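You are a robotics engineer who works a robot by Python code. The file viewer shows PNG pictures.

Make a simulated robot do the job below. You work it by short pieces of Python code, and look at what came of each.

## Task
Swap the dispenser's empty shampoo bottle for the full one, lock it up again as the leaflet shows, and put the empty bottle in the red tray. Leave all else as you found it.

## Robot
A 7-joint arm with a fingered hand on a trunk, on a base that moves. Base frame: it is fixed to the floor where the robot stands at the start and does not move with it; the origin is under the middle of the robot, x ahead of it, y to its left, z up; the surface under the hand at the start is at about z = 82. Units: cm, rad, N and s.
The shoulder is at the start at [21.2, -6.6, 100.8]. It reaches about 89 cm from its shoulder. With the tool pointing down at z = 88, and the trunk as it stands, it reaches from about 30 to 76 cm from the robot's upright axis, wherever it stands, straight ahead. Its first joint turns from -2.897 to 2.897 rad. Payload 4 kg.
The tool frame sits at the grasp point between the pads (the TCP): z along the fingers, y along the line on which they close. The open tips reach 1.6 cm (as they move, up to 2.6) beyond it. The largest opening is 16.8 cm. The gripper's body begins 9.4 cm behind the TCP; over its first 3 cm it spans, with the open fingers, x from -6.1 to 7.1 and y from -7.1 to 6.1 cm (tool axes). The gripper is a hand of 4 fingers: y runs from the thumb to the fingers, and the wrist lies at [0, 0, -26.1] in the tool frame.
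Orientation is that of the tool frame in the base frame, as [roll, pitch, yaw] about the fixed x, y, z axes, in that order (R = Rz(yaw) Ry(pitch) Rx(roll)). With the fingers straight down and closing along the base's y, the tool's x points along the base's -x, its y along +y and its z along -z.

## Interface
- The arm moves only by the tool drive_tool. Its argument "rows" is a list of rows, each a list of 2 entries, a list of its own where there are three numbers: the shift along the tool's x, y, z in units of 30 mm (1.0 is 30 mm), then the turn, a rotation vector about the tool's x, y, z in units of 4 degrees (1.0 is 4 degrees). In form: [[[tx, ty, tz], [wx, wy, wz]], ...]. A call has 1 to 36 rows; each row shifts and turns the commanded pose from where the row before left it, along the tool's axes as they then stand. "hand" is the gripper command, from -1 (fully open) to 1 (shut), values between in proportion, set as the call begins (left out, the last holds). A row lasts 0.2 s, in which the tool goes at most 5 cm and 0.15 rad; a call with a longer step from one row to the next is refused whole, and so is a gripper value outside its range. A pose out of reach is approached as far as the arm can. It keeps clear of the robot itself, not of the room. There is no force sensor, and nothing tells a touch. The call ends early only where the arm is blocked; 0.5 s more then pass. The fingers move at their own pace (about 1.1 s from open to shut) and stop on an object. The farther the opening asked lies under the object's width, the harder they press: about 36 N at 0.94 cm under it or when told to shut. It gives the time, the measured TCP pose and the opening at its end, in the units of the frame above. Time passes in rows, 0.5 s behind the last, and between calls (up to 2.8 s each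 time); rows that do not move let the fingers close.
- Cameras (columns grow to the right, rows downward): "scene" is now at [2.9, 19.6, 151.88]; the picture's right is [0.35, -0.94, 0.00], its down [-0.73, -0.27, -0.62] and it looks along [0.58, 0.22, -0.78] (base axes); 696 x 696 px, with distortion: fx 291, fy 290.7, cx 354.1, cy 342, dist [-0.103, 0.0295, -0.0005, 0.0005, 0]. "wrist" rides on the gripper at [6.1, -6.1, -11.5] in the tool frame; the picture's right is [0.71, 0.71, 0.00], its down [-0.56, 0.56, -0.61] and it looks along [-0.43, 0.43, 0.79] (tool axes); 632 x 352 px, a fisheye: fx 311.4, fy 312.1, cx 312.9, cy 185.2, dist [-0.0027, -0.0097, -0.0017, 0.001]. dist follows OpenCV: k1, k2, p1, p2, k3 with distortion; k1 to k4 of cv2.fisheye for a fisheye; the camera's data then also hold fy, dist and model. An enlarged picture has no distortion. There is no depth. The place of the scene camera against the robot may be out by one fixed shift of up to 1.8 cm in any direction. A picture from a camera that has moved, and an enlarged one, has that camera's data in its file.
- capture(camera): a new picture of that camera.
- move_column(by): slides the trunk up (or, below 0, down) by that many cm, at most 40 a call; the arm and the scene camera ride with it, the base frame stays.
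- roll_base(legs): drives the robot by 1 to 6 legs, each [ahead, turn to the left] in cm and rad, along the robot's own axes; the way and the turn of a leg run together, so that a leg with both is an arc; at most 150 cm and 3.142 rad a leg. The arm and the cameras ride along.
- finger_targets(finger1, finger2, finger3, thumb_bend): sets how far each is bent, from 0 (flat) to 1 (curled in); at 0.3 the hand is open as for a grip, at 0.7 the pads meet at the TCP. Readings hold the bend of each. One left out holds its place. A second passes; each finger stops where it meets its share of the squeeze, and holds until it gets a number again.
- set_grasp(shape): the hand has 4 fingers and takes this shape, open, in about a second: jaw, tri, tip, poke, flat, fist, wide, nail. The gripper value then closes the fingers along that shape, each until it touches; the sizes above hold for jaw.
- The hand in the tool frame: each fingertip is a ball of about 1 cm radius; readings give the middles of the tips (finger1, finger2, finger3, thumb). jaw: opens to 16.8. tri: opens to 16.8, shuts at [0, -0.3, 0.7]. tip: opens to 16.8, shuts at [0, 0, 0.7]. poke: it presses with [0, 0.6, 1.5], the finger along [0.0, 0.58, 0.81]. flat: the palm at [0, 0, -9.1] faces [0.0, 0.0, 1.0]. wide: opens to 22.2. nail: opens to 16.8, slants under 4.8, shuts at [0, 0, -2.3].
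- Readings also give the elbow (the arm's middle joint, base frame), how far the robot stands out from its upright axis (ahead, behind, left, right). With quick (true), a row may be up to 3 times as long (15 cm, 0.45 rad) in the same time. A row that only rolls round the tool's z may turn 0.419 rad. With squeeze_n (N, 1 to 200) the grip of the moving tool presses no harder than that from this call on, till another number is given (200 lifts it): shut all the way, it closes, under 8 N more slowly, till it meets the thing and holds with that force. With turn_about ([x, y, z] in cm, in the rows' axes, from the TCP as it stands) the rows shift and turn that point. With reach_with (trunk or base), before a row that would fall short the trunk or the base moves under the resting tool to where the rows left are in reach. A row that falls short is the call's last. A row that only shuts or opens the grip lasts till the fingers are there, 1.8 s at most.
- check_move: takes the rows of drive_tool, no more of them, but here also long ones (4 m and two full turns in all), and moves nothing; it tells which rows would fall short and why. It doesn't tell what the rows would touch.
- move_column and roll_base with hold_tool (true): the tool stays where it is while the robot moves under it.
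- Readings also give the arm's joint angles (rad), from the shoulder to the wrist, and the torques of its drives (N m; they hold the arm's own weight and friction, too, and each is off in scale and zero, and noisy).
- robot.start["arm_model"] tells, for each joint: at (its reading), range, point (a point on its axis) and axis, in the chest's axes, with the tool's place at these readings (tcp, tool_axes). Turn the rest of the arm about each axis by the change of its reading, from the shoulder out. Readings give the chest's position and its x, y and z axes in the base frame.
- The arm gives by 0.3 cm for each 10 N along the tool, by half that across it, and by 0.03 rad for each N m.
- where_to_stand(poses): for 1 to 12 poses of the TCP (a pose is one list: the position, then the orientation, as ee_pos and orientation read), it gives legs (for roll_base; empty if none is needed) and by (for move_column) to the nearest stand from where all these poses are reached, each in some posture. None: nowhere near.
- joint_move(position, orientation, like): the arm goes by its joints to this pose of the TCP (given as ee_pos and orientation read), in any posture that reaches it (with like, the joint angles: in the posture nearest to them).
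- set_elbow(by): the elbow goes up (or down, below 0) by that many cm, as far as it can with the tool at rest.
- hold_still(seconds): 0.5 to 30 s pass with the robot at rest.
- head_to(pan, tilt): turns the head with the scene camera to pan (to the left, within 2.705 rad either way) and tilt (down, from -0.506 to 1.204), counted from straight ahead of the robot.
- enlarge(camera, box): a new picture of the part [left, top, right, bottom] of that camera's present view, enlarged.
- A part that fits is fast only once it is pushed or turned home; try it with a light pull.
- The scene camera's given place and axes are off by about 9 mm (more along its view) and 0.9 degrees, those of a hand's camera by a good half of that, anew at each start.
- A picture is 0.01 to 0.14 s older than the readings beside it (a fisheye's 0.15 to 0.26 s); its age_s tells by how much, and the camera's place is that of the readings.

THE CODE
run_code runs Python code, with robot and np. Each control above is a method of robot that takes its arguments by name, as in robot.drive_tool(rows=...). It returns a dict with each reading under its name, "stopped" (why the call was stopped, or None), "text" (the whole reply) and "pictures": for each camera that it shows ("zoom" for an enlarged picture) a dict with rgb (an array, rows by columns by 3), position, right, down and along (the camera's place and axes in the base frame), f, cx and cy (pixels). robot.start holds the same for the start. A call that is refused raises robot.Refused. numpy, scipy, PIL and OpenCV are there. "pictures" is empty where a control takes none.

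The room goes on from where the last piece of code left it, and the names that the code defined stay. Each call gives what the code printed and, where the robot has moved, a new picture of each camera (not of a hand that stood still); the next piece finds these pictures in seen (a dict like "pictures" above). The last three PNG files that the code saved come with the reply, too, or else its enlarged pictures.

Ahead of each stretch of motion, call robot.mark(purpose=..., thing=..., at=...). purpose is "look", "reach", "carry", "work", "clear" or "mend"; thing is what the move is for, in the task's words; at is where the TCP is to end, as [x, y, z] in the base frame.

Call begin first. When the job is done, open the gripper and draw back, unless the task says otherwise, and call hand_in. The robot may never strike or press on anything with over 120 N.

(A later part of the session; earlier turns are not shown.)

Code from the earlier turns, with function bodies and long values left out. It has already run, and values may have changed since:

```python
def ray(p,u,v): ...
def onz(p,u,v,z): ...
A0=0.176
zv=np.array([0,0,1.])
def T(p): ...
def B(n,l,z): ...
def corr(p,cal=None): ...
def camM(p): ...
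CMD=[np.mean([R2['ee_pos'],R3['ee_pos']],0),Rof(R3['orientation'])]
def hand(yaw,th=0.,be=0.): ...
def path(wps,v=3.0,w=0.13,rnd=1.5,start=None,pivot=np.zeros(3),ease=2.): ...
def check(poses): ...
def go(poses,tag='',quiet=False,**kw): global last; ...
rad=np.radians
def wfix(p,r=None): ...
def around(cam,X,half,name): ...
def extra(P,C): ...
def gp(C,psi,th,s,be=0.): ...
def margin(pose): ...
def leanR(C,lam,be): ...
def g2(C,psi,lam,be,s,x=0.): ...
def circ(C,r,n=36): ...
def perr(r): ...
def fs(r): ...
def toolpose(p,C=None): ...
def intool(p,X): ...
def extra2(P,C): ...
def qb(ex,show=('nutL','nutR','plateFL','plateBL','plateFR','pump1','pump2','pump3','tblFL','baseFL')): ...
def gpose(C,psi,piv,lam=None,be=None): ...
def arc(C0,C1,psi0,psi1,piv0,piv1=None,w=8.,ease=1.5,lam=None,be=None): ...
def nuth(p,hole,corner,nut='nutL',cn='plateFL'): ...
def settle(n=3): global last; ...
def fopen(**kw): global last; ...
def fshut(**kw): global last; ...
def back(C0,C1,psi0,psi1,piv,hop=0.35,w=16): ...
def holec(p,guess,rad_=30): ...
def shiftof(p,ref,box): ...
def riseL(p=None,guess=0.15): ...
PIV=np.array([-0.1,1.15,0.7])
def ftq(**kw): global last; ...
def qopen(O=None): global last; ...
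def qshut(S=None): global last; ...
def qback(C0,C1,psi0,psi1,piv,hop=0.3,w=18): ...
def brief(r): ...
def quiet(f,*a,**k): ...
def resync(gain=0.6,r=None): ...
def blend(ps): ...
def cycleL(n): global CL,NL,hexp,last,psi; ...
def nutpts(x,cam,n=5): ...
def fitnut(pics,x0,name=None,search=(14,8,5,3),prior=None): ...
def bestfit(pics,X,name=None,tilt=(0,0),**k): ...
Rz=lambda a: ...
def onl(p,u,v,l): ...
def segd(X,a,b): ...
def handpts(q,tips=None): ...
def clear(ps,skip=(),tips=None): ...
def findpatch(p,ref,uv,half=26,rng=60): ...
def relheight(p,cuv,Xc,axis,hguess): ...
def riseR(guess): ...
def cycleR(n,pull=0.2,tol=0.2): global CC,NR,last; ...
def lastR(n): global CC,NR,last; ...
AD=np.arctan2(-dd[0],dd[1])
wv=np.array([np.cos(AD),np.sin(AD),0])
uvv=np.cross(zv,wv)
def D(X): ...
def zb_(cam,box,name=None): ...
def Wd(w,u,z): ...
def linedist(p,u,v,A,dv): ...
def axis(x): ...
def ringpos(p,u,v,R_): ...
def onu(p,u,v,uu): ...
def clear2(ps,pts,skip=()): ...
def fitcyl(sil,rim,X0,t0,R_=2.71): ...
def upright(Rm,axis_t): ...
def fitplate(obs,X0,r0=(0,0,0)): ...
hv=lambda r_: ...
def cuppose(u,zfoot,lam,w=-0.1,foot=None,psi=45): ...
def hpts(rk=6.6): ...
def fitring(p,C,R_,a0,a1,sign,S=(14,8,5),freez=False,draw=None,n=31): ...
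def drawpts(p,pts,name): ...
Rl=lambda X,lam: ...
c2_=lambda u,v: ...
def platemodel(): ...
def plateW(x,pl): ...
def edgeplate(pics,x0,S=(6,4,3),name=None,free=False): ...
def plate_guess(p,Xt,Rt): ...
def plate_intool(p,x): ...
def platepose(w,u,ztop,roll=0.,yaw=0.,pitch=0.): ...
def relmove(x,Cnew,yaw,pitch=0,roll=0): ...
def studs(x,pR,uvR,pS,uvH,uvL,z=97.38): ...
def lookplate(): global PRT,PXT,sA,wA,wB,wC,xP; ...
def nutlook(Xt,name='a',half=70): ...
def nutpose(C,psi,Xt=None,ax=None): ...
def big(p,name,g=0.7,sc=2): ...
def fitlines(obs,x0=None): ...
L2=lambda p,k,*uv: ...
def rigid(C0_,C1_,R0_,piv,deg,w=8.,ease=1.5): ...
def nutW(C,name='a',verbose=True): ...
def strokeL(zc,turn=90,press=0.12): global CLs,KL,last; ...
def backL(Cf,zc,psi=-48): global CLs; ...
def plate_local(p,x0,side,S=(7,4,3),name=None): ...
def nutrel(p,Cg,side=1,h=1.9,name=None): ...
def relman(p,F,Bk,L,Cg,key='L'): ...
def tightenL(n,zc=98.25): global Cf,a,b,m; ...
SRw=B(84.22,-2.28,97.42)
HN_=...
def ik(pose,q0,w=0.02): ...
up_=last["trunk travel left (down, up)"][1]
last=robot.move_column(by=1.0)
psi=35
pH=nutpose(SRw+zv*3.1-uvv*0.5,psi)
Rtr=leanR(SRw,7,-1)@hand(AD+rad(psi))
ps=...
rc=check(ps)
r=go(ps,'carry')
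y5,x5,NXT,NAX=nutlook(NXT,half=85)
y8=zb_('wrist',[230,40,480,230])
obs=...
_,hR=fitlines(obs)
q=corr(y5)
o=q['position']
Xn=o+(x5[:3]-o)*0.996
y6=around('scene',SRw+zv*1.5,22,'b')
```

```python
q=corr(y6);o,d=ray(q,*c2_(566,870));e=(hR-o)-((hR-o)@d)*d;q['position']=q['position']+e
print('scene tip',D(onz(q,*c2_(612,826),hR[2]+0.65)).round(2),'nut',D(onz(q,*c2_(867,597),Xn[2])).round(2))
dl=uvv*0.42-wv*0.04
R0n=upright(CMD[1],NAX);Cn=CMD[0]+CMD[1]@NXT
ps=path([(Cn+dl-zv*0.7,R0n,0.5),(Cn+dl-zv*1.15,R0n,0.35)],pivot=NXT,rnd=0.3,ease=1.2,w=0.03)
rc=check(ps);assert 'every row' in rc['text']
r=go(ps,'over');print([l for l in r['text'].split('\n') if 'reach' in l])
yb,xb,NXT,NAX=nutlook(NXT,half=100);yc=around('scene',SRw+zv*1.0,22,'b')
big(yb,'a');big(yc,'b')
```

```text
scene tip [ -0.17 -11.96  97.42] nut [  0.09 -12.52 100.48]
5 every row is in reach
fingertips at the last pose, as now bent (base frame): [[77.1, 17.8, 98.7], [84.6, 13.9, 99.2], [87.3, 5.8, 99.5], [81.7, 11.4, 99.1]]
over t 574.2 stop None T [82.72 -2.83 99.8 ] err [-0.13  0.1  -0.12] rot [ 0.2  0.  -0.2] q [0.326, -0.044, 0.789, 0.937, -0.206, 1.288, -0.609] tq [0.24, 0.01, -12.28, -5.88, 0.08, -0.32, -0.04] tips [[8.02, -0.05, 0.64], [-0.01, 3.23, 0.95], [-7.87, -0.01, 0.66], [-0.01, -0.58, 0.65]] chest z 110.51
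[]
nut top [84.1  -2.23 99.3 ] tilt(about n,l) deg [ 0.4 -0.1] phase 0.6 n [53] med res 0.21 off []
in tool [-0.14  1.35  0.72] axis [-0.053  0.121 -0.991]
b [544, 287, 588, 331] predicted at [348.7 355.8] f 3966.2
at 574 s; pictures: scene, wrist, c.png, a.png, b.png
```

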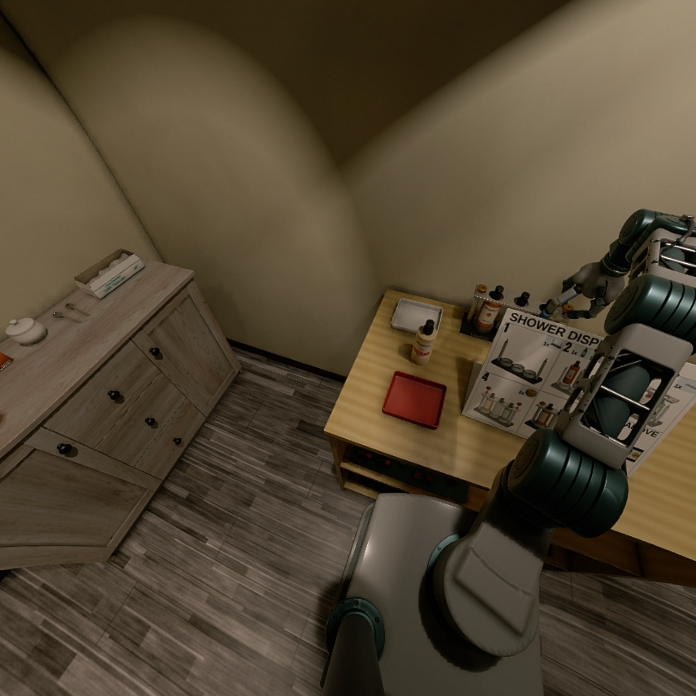

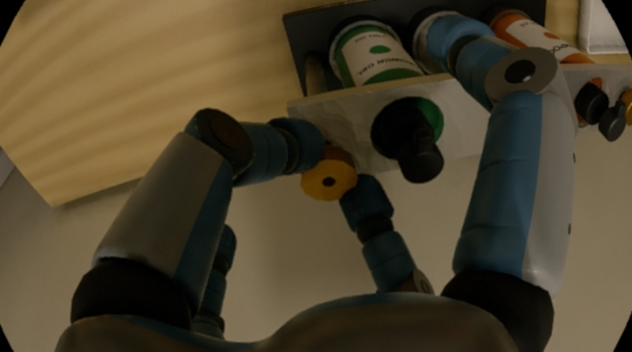

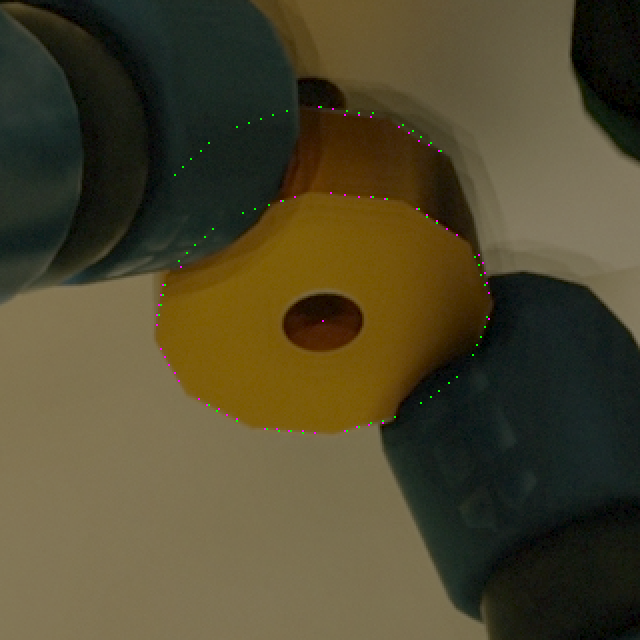

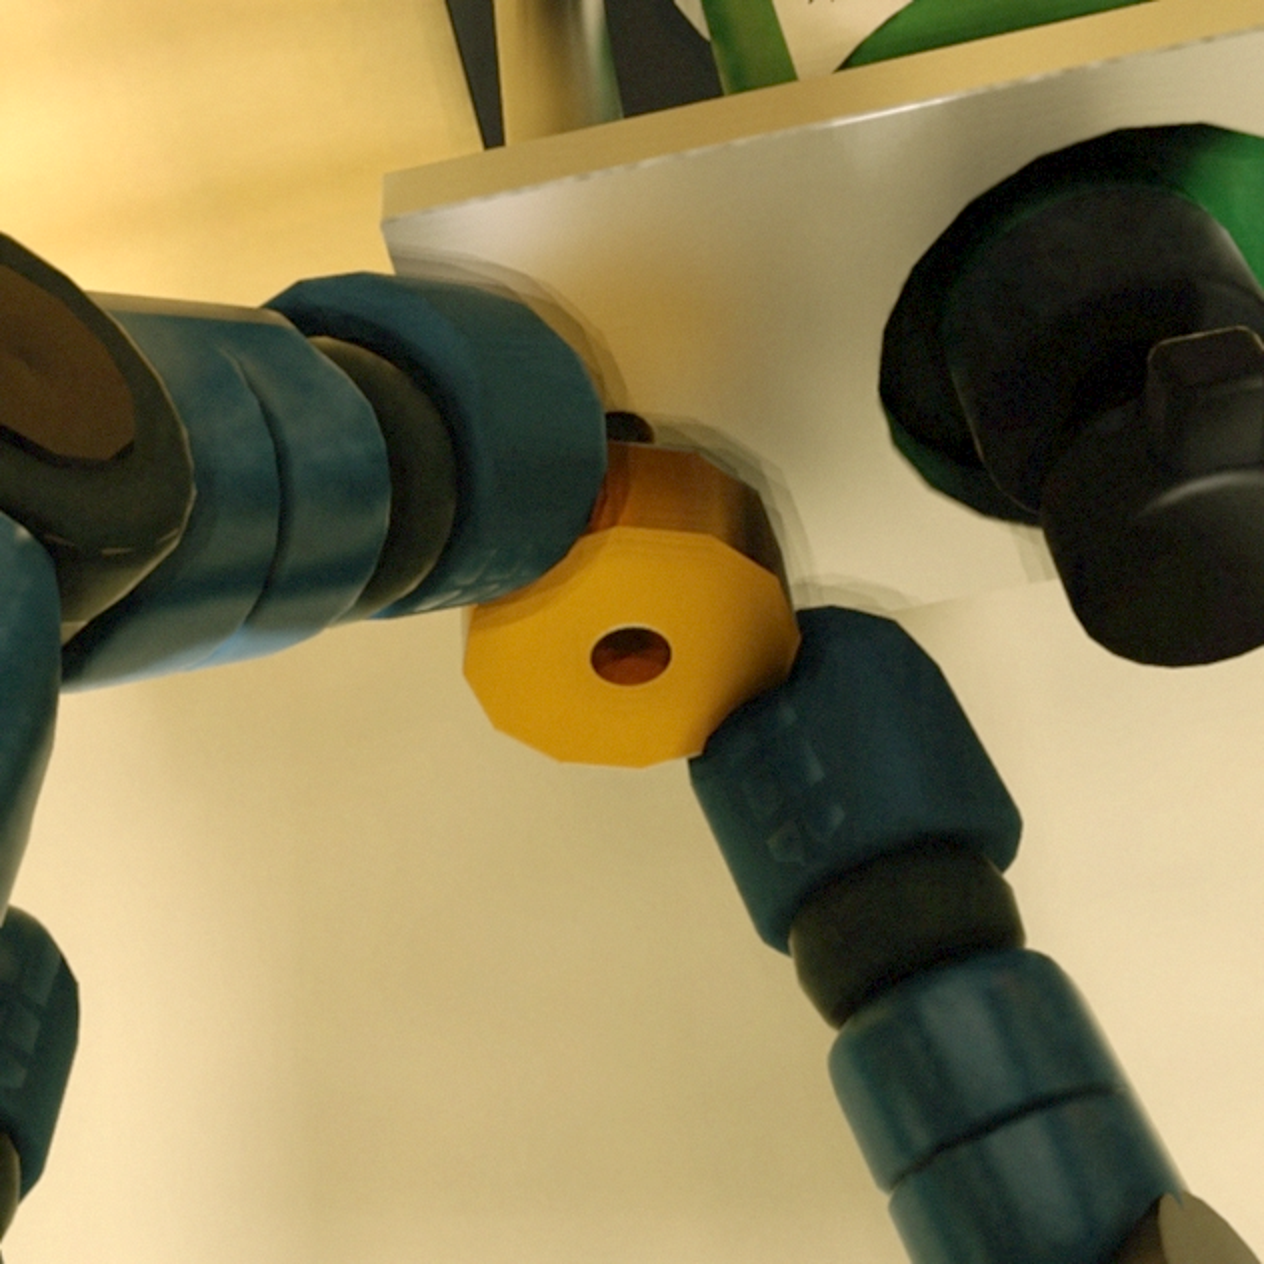

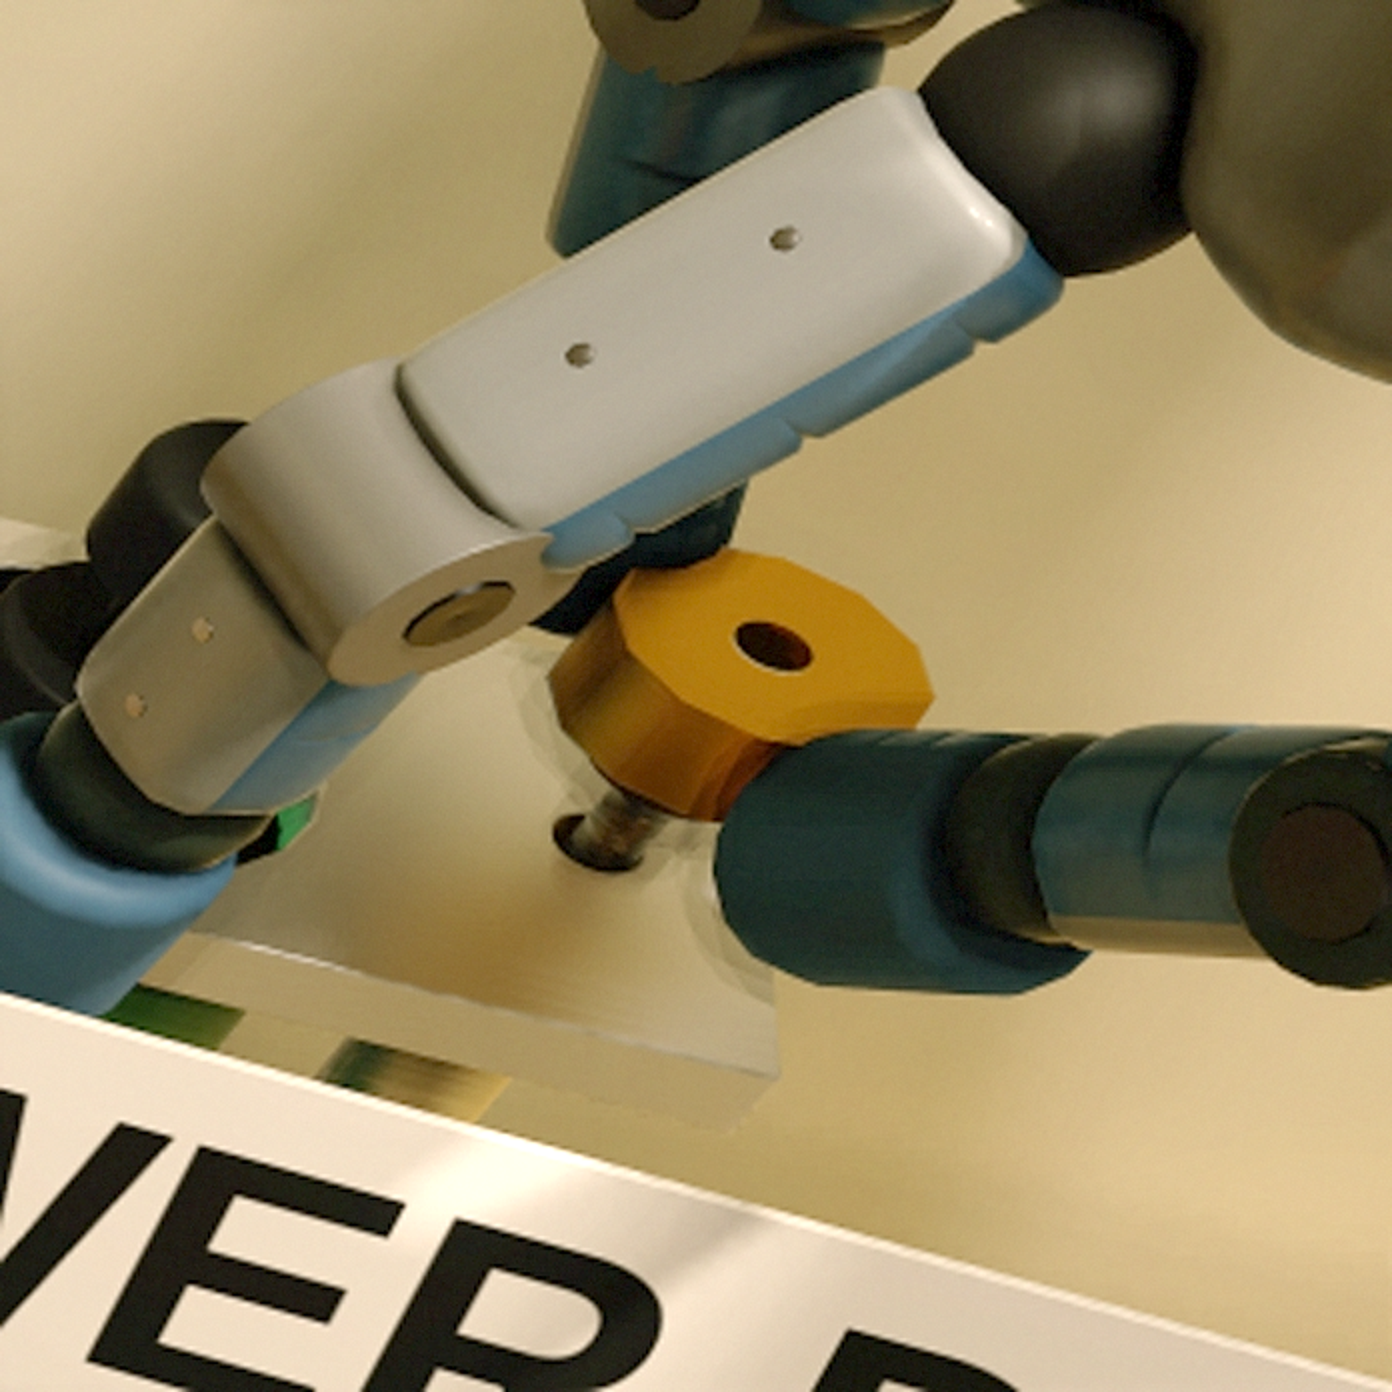

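```python
obs=L2(yb,'F',(382,221),(850,120),(1260,28))+L2(yb,'R',(383,228),(396,272))+L2(yb,'B',(920,606),(1050,580))
_,hR=fitlines(obs);o=corr(yb)['position'];Xn=o+(xb[:3]-o)*0.996;print('hole',D(hR).round(2),'rim front',D(onz(corr(yb),*c2_(622,411),hR[2])).round(2),'nut rel',(D(Xn)-D(hR)).round(2))
q=corr(yc);o,d=ray(q,*c2_(599,842));e=(hR-o)-((hR-o)@d)*d;q['position']=q['position']+e
print('scene nut rel',(D(onz(q,*c2_(774,645),Xn[2]))-D(hR)).round(2),'stud mid rel',(D(onz(q,*c2_(623,821),hR[2]+0.3))-D(hR)).round(2),'ray',(D(o+d)-D(o)).round(2))
```

```text
plate [-0.77  0.09 96.68] yaw 2.27 res 0.011
hole [ -0.3  -11.73  96.68] rim front [ -0.68 -11.64  96.68] nut rel [ 0.13 -0.14  2.66]
scene nut rel [ 0.08 -0.11  2.66] stud mid rel [ 0.02 -0.05  0.3 ] ray [ 0.76 -0.31 -0.57]
at 574 s; pictures: none, as the robot has not moved
```

```python
Cn=CMD[0]+CMD[1]@NXT;dl=uvv*0.03-wv*0.02
ps=path([(Cn+dl-zv*0.88,CMD[1],0.3)],pivot=NXT,ease=1.0)
rc=check(ps);assert 'every row' in rc['text']
r=go(ps,'onstud');print([l for l in r['text'].split('\n') if 'reach' in l])
yb,xb,NXT,NAX=nutlook(NXT,half=100);yc=around('scene',SRw+zv*1.0,22,'b')
big(yb,'a');big(yc,'b')
```

```text
4 every row is in reach
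fingertips at the last pose, as now bent (base frame): [[77.0, 17.8, 97.8], [84.6, 13.9, 98.3], [87.3, 5.8, 98.6], [81.7, 11.4, 98.2]]
onstud t 575.1 stop None T [82.88 -2.85 99.07] err [0.04 0.05 0.03] rot [ 0.2  0.  -0.3] q [0.326, -0.047, 0.787, 0.965, -0.187, 1.262, -0.625] tq [0.05, -0.76, -11.19, -5.15, -0.17, -0.29, -0.04] tips [[8.02, -0.05, 0.64], [0.05, 3.3, 1.02], [-7.87, -0.01, 0.66], [0.06, -0.52, 0.48]] chest z 110.51
[]
nut top [84.14 -2.27 98.6 ] tilt(about n,l) deg [-0.7 -0.7] phase 0.3 n [51] med res 0.24 off []
in tool [-0.13  1.33  0.71] axis [-0.03   0.121 -0.992]
b [544, 287, 588, 331] predicted at [346.9 356. ] f 3966.2
at 575 s; pictures: scene, wrist, c.png, a.png, b.png
```

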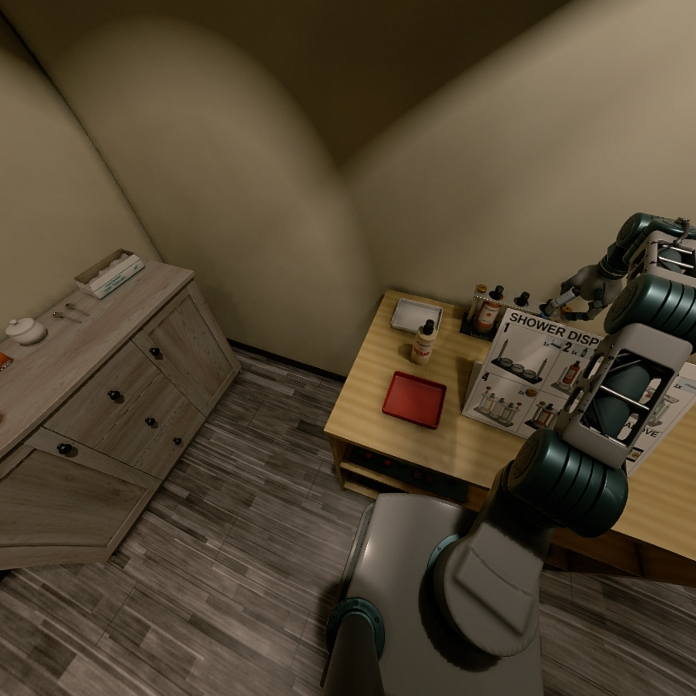

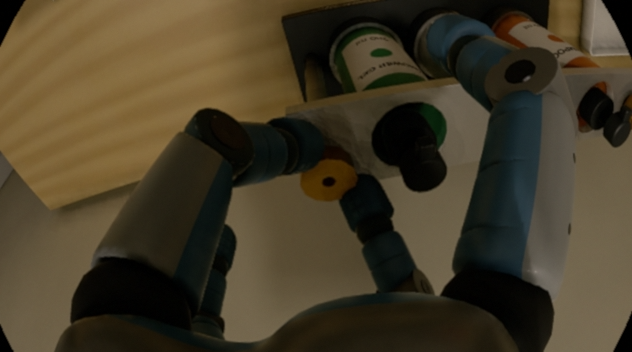

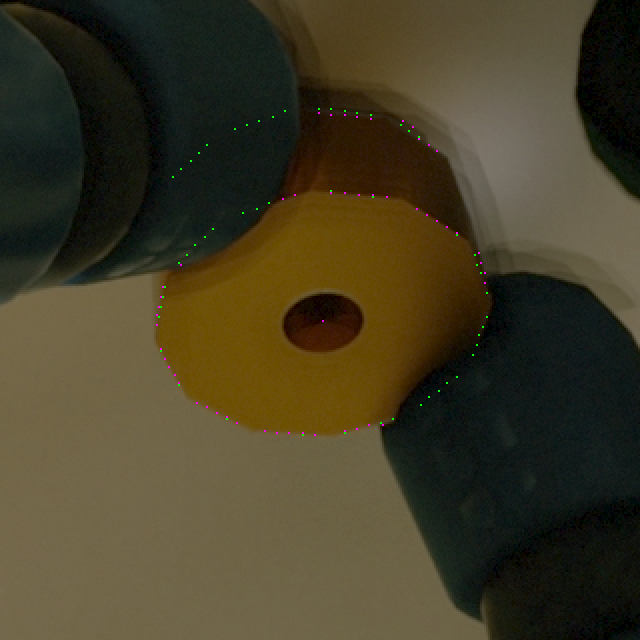

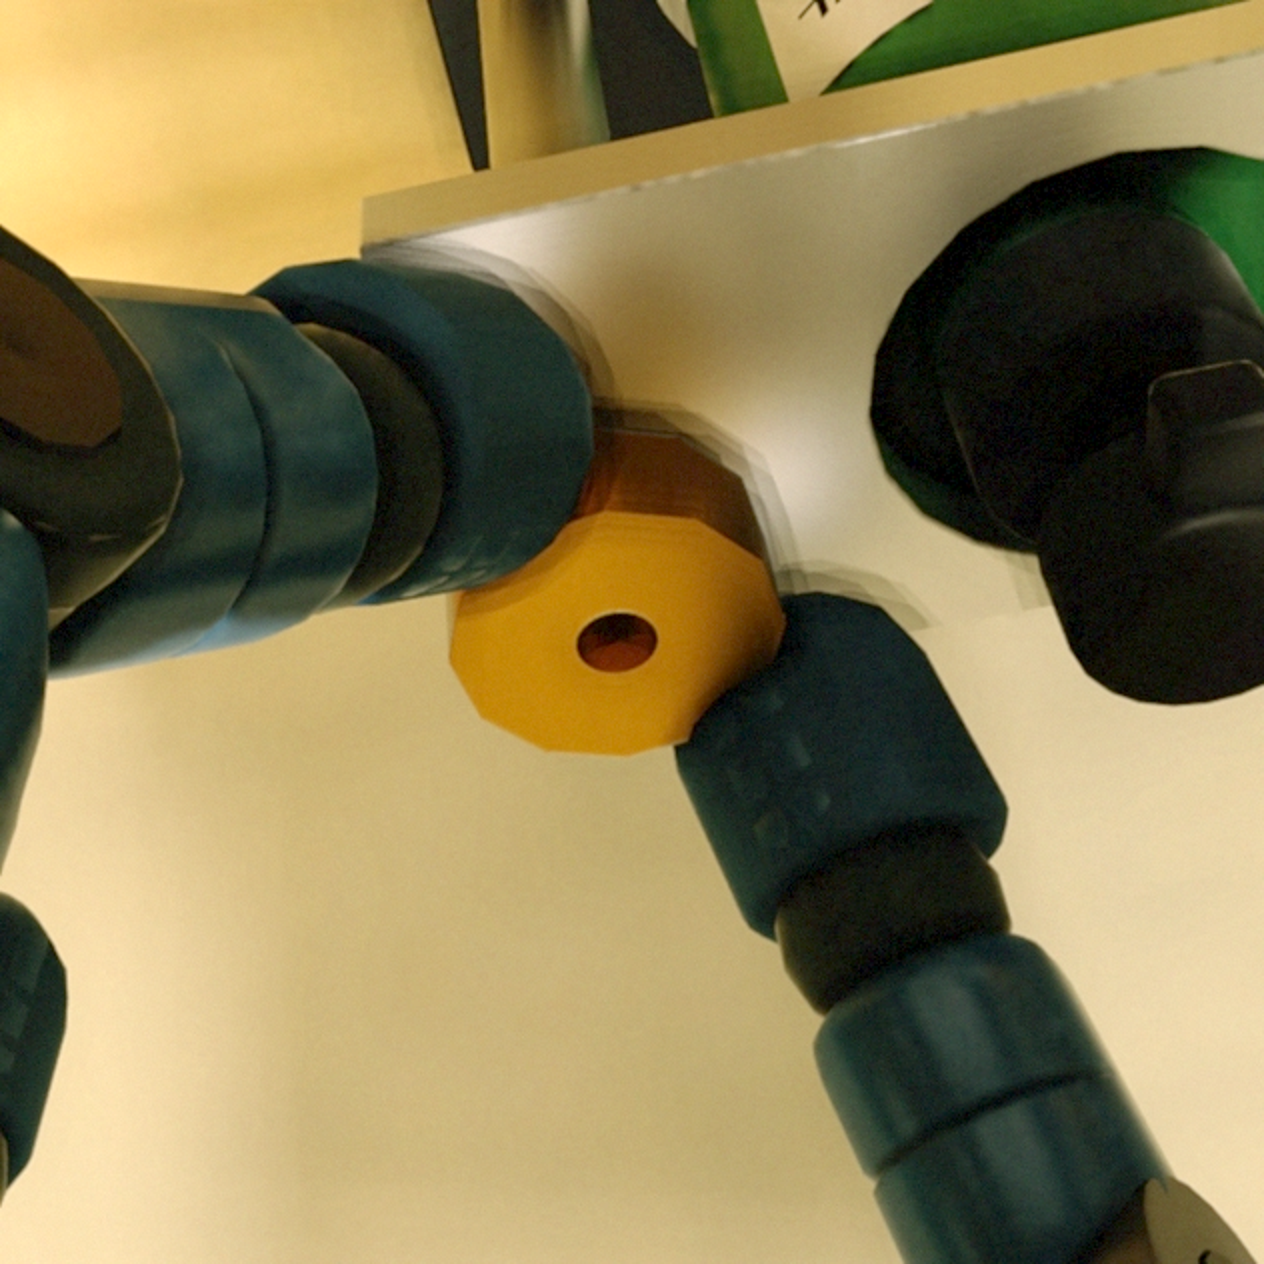

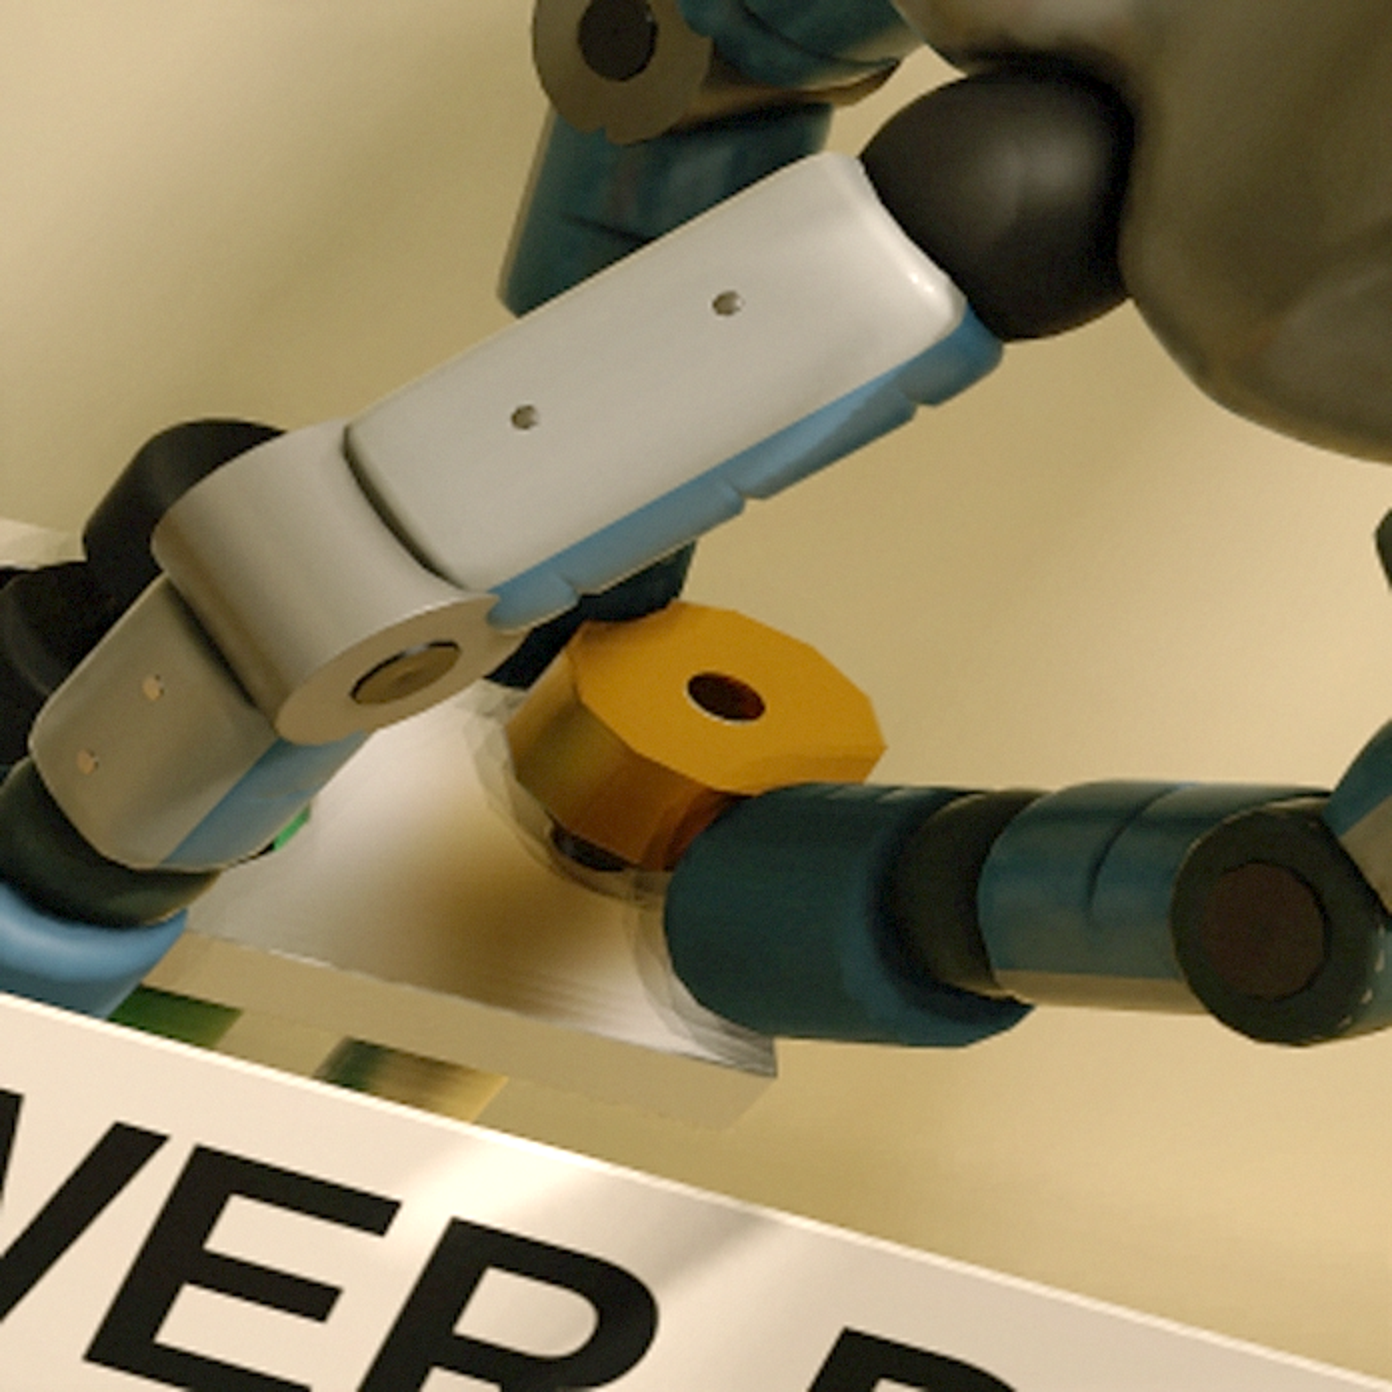

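```python
Cn=CMD[0]+CMD[1]@NXT;print(T(Cn))
ps=rigid(Cn,Cn-zv*0.18,CMD[1],NXT,-60,w=7.5);clear2(ps,HN_,skip=('post2',));rc=check(ps);print(ik(ps[-1],np.array(last['joint angles']),w=0.005))
assert 'every row' in rc['text']
robot.mark(purpose='work',thing='right nut of the dispenser',at=[round(float(v),1) for v in ps[-1][0]])
r=go(ps,'start');print([l for l in r['text'].split('\n') if 'reach' in l])
yd,xd,Xt_,ax_=nutlook(NXT,half=85);ye=around('scene',SRw+zv*1.0,22,'b')
```

```text
[84.136 -2.319 98.512]
{'leaf': (3.6, 0), 'leafL': (10.8, 6), 'p1': (8.2, 6), 'p2': (1.0, 6), 'p3': (0.9, 6), 'post1': (13.5, 6), 'b1': (7.5, 6), 'b3': (1.6, 6), 'leafback': (10.8, 6), 'cond': (26.8, 8), 'condp': (25.6, 8), 'b2': (1.5, 6), 'nutL': (12.7, 6), 'wall': 4.4}
10 every row is in reach
fingertips at the last pose, as now bent (base frame): [[84.7, 20.5, 97.6], [85.2, 12.0, 98.1], [79.4, 5.7, 98.4], [81.5, 13.3, 98.2]]
(array([ 0.167, -0.009,  0.822,  0.911,  0.344,  1.295,  0.021]), np.float64(8.143971155658433e-07))
start t 577.5 stop None T [83.02 -1.3  99.06] err [0.02 0.19 0.2 ] rot [ 0.2 -0.1  0.1] q [0.166, -0.005, 0.826, 0.902, 0.33, 1.302, 0.03] tq [0.37, 0.08, -10.59, -4.84, 0.23, 0.17, 0.02] tips [[8.02, -0.05, 0.64], [0.05, 3.3, 1.02], [-7.87, -0.01, 0.66], [0.06, -0.52, 0.48]] chest z 110.51
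[]
nut top [84.19 -2.23 98.6 ] tilt(about n,l) deg [1.  1.5] phase 2.2 n [51] med res 0.16 off []
in tool [-0.12  1.43  0.57] axis [-0.05   0.152 -0.987]
b [544, 287, 588, 331] predicted at [350.2 356.8] f 3966.2
at 578 s; pictures: scene, wrist, a.png, c.png, b.png
```

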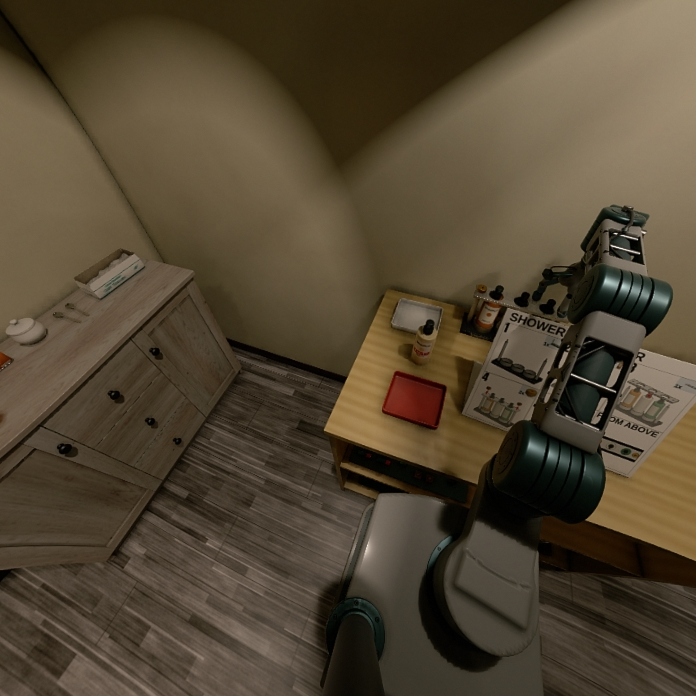

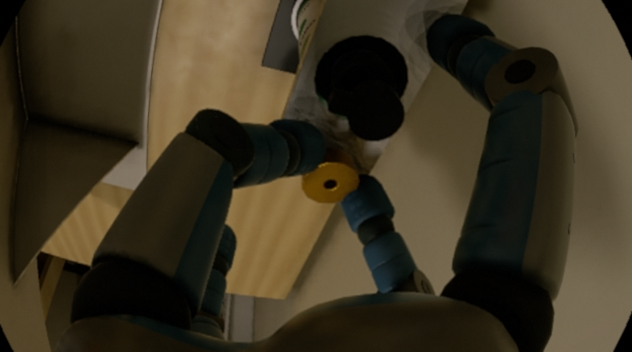

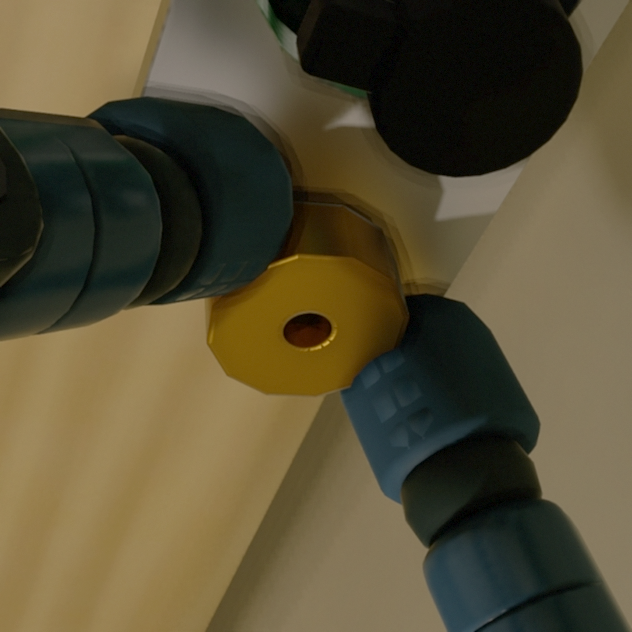

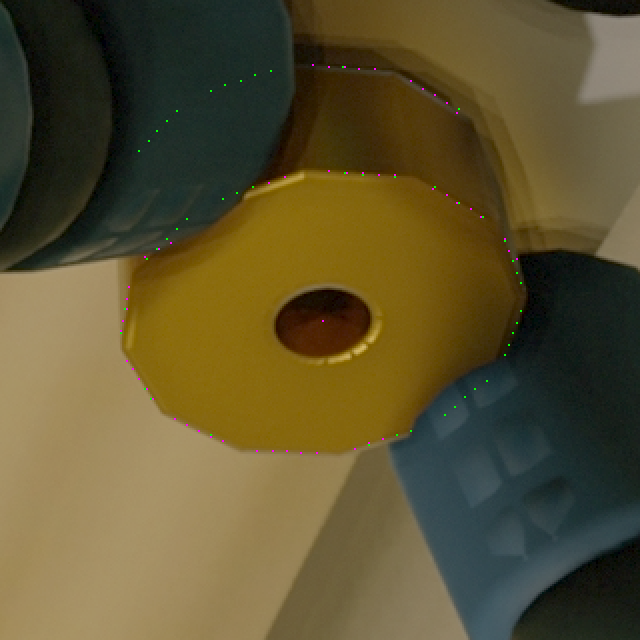

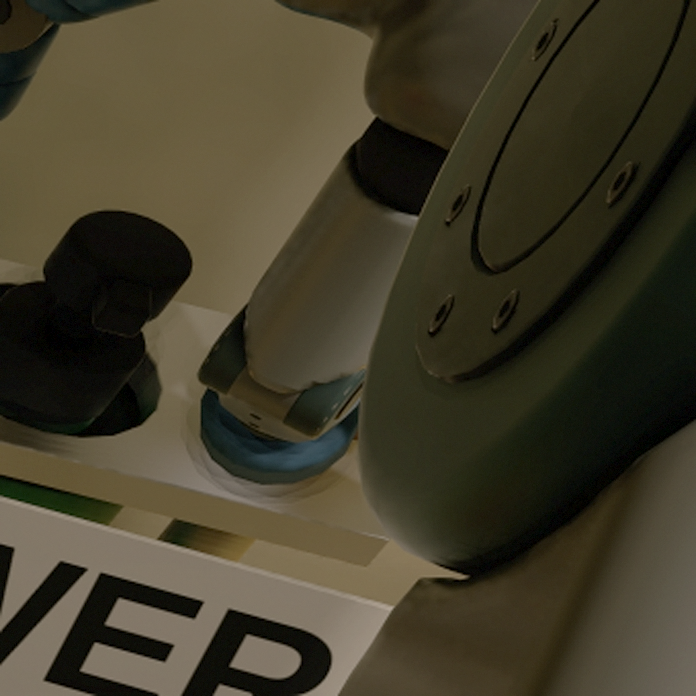

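```python
LAM=4.5;BE=0.0;SXY=(84.2,-2.27);PA,PB_=49,-41
qopen();print(brief(last));a0=nutW(B(*SXY,98.6),'b')[2]
resync(0.7)
CRs=B(*SXY,98.42);g=gpose(CRs,PA,PIV);m_=gpose(CRs+zv*0.25,10,PIV,5.5,1.0)
ps=path([(m_[0]+m_[1]@PIV,m_[1]),(CRs,g[1])],pivot=np.array(PIV),w=0.145,rnd=0)
rc=check(ps);assert 'every row' in rc['text']
robot.mark(purpose='work',thing='right nut of the dispenser',at=[round(float(v),1) for v in g[0]])
r=go(ps,'back');print([l for l in r['text'].split('\n') if 'reach' in l])
pr1,x,o_=nutW(B(*SXY,98.6));sr1=zb_('scene',[544,287,588,331],'b');big(pr1,'a')
check(arc(CRs,CRs,PA,PB_,PIV,w=8,ease=2))
```

```text
t 578.8 err [ 0.1   0.13 -0.01] rot [0.8 0.1 0.1] A [4.52 0.95] B [-1.89  0.62] tq [0.59, 0.23, -11.21, -4.91, 0.1, -0.23, 0.04] q45 [0.899, 0.312] ch 110.51
{'T': array([84.31, -2.18, 98.65]), 'tool': array([-0.11,  1.43,  0.49]), 'tilt': array([1. , 1.1]), 'ph': 2.8}
11 every row is in reach
fingertips at the last pose, as now bent (base frame): [[76.1, 16.2, 97.7], [85.1, 15.3, 98.1], [88.9, 7.0, 98.8], [81.4, 10.1, 98.3]]
back t 581.5 stop None T [83.19 -2.99 98.93] err [-0.07 -0.   -0.13] rot [-0.3 -0.1 -0.2] q [0.302, -0.073, 0.878, 0.803, 0.023, 1.381, -1.025] tq [0.1, 0.58, -12.46, -5.79, 0.11, -0.05, -0.03] tips [[8.02, -0.05, 0.64], [-0.05, 4.68, 0.72], [-7.87, -0.01, 0.66], [-0.01, -2.26, 0.74]] chest z 110.51
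[]
{'T': array([84.14, -2.35, 98.55]), 'tool': array([-0.19,  1.11,  0.45]), 'tilt': array([-0.2,  0.9]), 'ph': 3.3}
14 every row is in reach
fingertips at the last pose, as now bent (base frame): [[86.9, 19.7, 98.5], [86.1, 10.5, 98.5], [77.8, 6.8, 97.9], [80.5, 14.5, 98.1]]
at 581 s; pictures: scene, wrist, b.png, a.png
```

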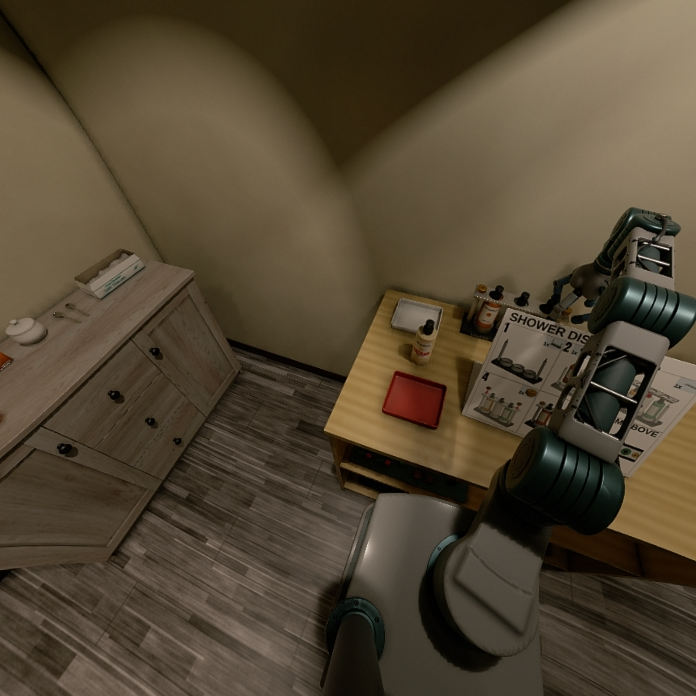

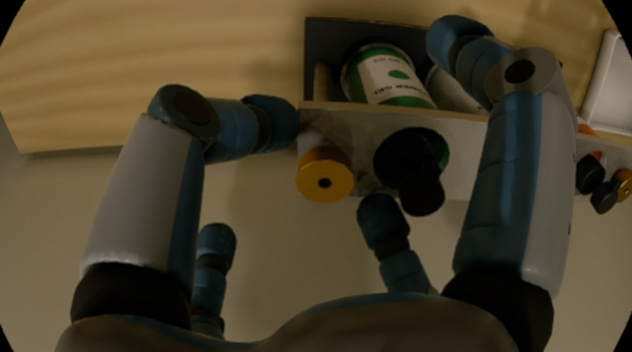

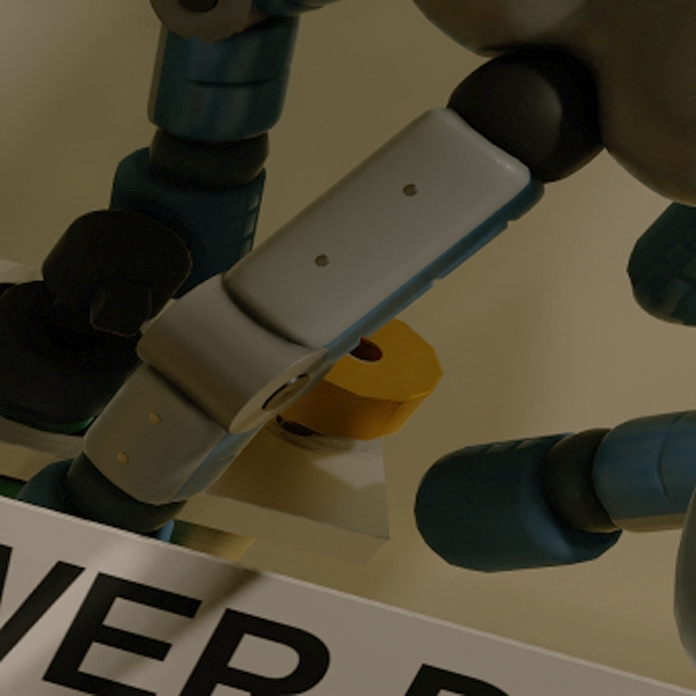

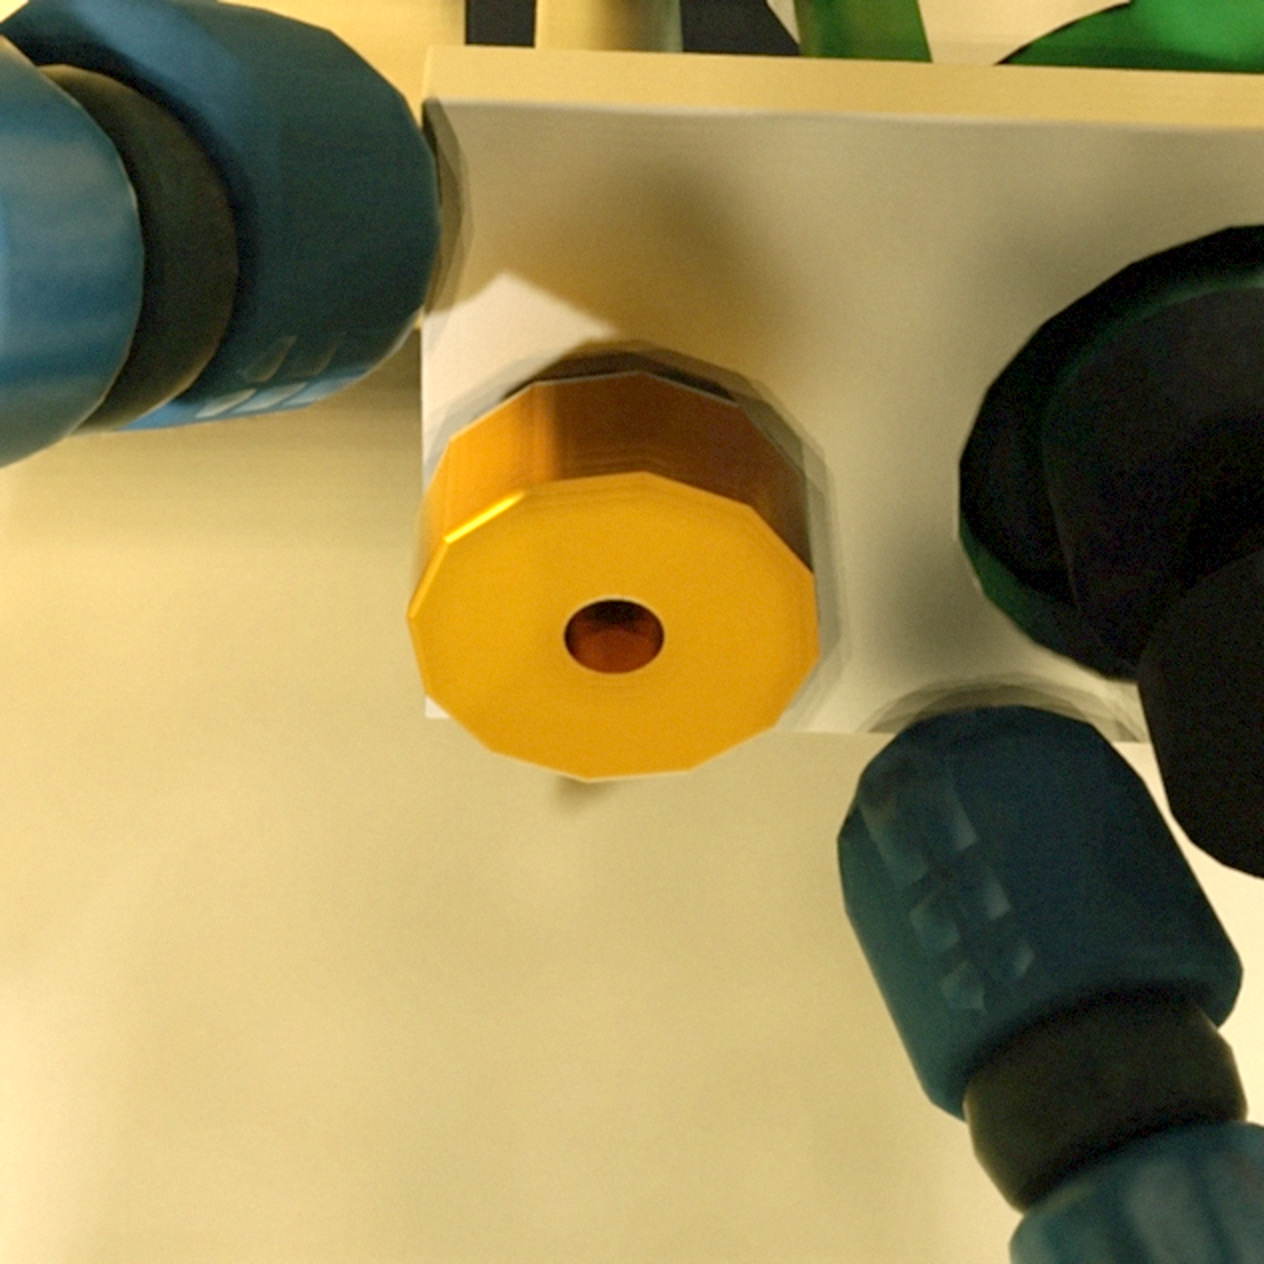

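```python
relman(pr1,[(445,98),(850,115),(1260,129)],[(427,716),(850,733),(1140,742)],[(421,335),(422,480),(426,712)],B(*SXY,98.55),key='R')
def sinkR():
    p=zb_('scene',[544,287,588,331],'c')
    a,m1=findpatch(p,sr1,(395,385),half=48,rng=30);b,m2=findpatch(p,sr1,(365,540),half=32,rng=30)
    d=(a-[395,385])-(b-[365,540]);return round(float(d@np.array([-0.665,0.747])/49.5),3),round(float(d@np.array([0.747,0.665])/49.5),2),round(m1,2),round(m2,2)
KR=1;TOT=58.;phR=3.3
def strokeR(zc,turn=90,press=0.1):
    global KR
    C1=B(*SXY,zc)
    robot.mark(purpose='work',thing='right nut of the dispenser',at=[round(float(v),1) for v in gpose(C1,PA-turn,PIV)[0]])
    resync(0.4);qshut()
    r=go(arc(CRs,C1-zv*press,PA,PA-turn,PIV,w=12,ease=2),'turn',quiet=True,quick=True);KR+=1
    sh=[l for l in r['text'].split('\n') if 'reach' in l];print(KR,brief(r),r['stopped'],sh);assert not sh and not r['stopped']
    a=nutW(B(*SXY,zc+0.15),'b',False)[2];print('   held',a)
    return C1-zv*press,a
def backR(Cf,zc,psi=None):
    global CRs,phR,TOT
    psi=PB_ if psi is None else psi
    qopen();resync();CRs=B(*SXY,zc);qback(Cf,CRs,psi,PA,PIV,hop=0.2);assert 'out of reach' not in last['text']
    a=nutW(B(*SXY,zc+0.15),'a',False)[2];t=PA-psi;d=t+((phR-a['ph'])-t+15)%30-15;TOT+=d;phR=a['ph']
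    print('   free',a,'SINK',sinkR(),'turned',round(d,1),'total',round(TOT),perr(last)[0]);return a
for k in range(4):
    Cf,a=strokeR(98.44-0.01*k,press=0.1 if k<2 else 0.04);b=backR(Cf,98.44-0.01*k)
    if np.abs(b['tilt']).max()>5: break
```

```text
hole [ -0.29 -11.9   96.73] rel [ 0.184 -0.087  1.853] h on axis 2.05 ph 3.6
2 t 585.3 err [ 0.03  0.04 -0.16] rot [-0.3 -0.1  0.1] A [3.19 0.98] B [-0.8   0.42] tq [1.28, 1.13, -12.54, -5.73, 0.49, 0.45, 0.05] q45 [0.84, 0.014] ch 110.51 None []
   held {'T': array([84.28, -2.28, 98.6 ]), 'tool': array([-0.02,  1.23,  0.33]), 'tilt': array([0.4, 1.6]), 'ph': 3.8}
   free {'T': array([84.12, -2.33, 98.59]), 'tool': array([-0.07,  1.13,  0.61]), 'tilt': array([-0.2,  0.6]), 'ph': 4.7} SINK (0.032, -0.01, 0.99, 0.99) turned 88.6 total 147 [-0.03 -0.01  0.07]
3 t 592.1 err [-0.01 -0.01 -0.03] rot [-0.2 -0.1 -0.2] A [3.25 1.04] B [-0.77  0.36] tq [1.1, 0.85, -12.71, -5.86, 0.27, -0.61, 0.04] q45 [0.826, 0.014] ch 110.51 None []
   held {'T': array([84.29, -2.24, 98.57]), 'tool': array([-0.06,  1.22,  0.45]), 'tilt': array([0.8, 2.2]), 'ph': 4.1}
   free {'T': array([84.15, -2.42, 98.42]), 'tool': array([-0.14,  1.1 ,  0.77]), 'tilt': array([-0.4,  1. ]), 'ph': 6.5} SINK (0.045, 0.02, 0.98, 0.99) turned 88.2 total 235 [ 0.01 -0.08  0.09]
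4 t 598.6 err [ 0.13  0.09 -0.1 ] rot [-0.1 -0.2 -0.1] A [3.18 1.02] B [-0.77  0.31] tq [0.78, 0.93, -12.2, -5.05, 0.29, 0.87, 0.13] q45 [0.827, 0.002] ch 110.6 None []
   held {'T': array([84.31, -2.28, 98.57]), 'tool': array([-0.12,  1.24,  0.59]), 'tilt': array([0.7, 0.7]), 'ph': 7.1}
   free {'T': array([84.18, -2.27, 98.49]), 'tool': array([-0.12,  1.18,  0.62]), 'tilt': array([-0.4,  1.1]), 'ph': 8.7} SINK (0.084, -0.01, 0.99, 0.98) turned 87.8 total 323 [-0.1  -0.03  0.02]
5 t 605.3 err [ 0.17  0.12 -0.01] rot [-0.3 -0.3 -0.1] A [3.11 1.03] B [-0.74  0.42] tq [1.55, 1.16, -12.29, -5.52, 0.48, 0.34, 0.09] q45 [0.831, 0.014] ch 110.6 None []
   held {'T': array([84.31, -2.25, 98.59]), 'tool': array([-0.16,  1.21,  0.5 ]), 'tilt': array([0.6, 0.2]), 'ph': 10.3}
   free {'T': array([84.11, -2.24, 98.54]), 'tool': array([-0.04,  1.15,  0.7 ]), 'tilt': array([-0.1,  1. ]), 'ph': 11.4} SINK (0.078, 0.02, 0.97, 0.99) turned 87.3 total 410 [-0.03  0.02  0.18]
at 608 s; pictures: scene, wrist, b.png, a.png, c.png
```

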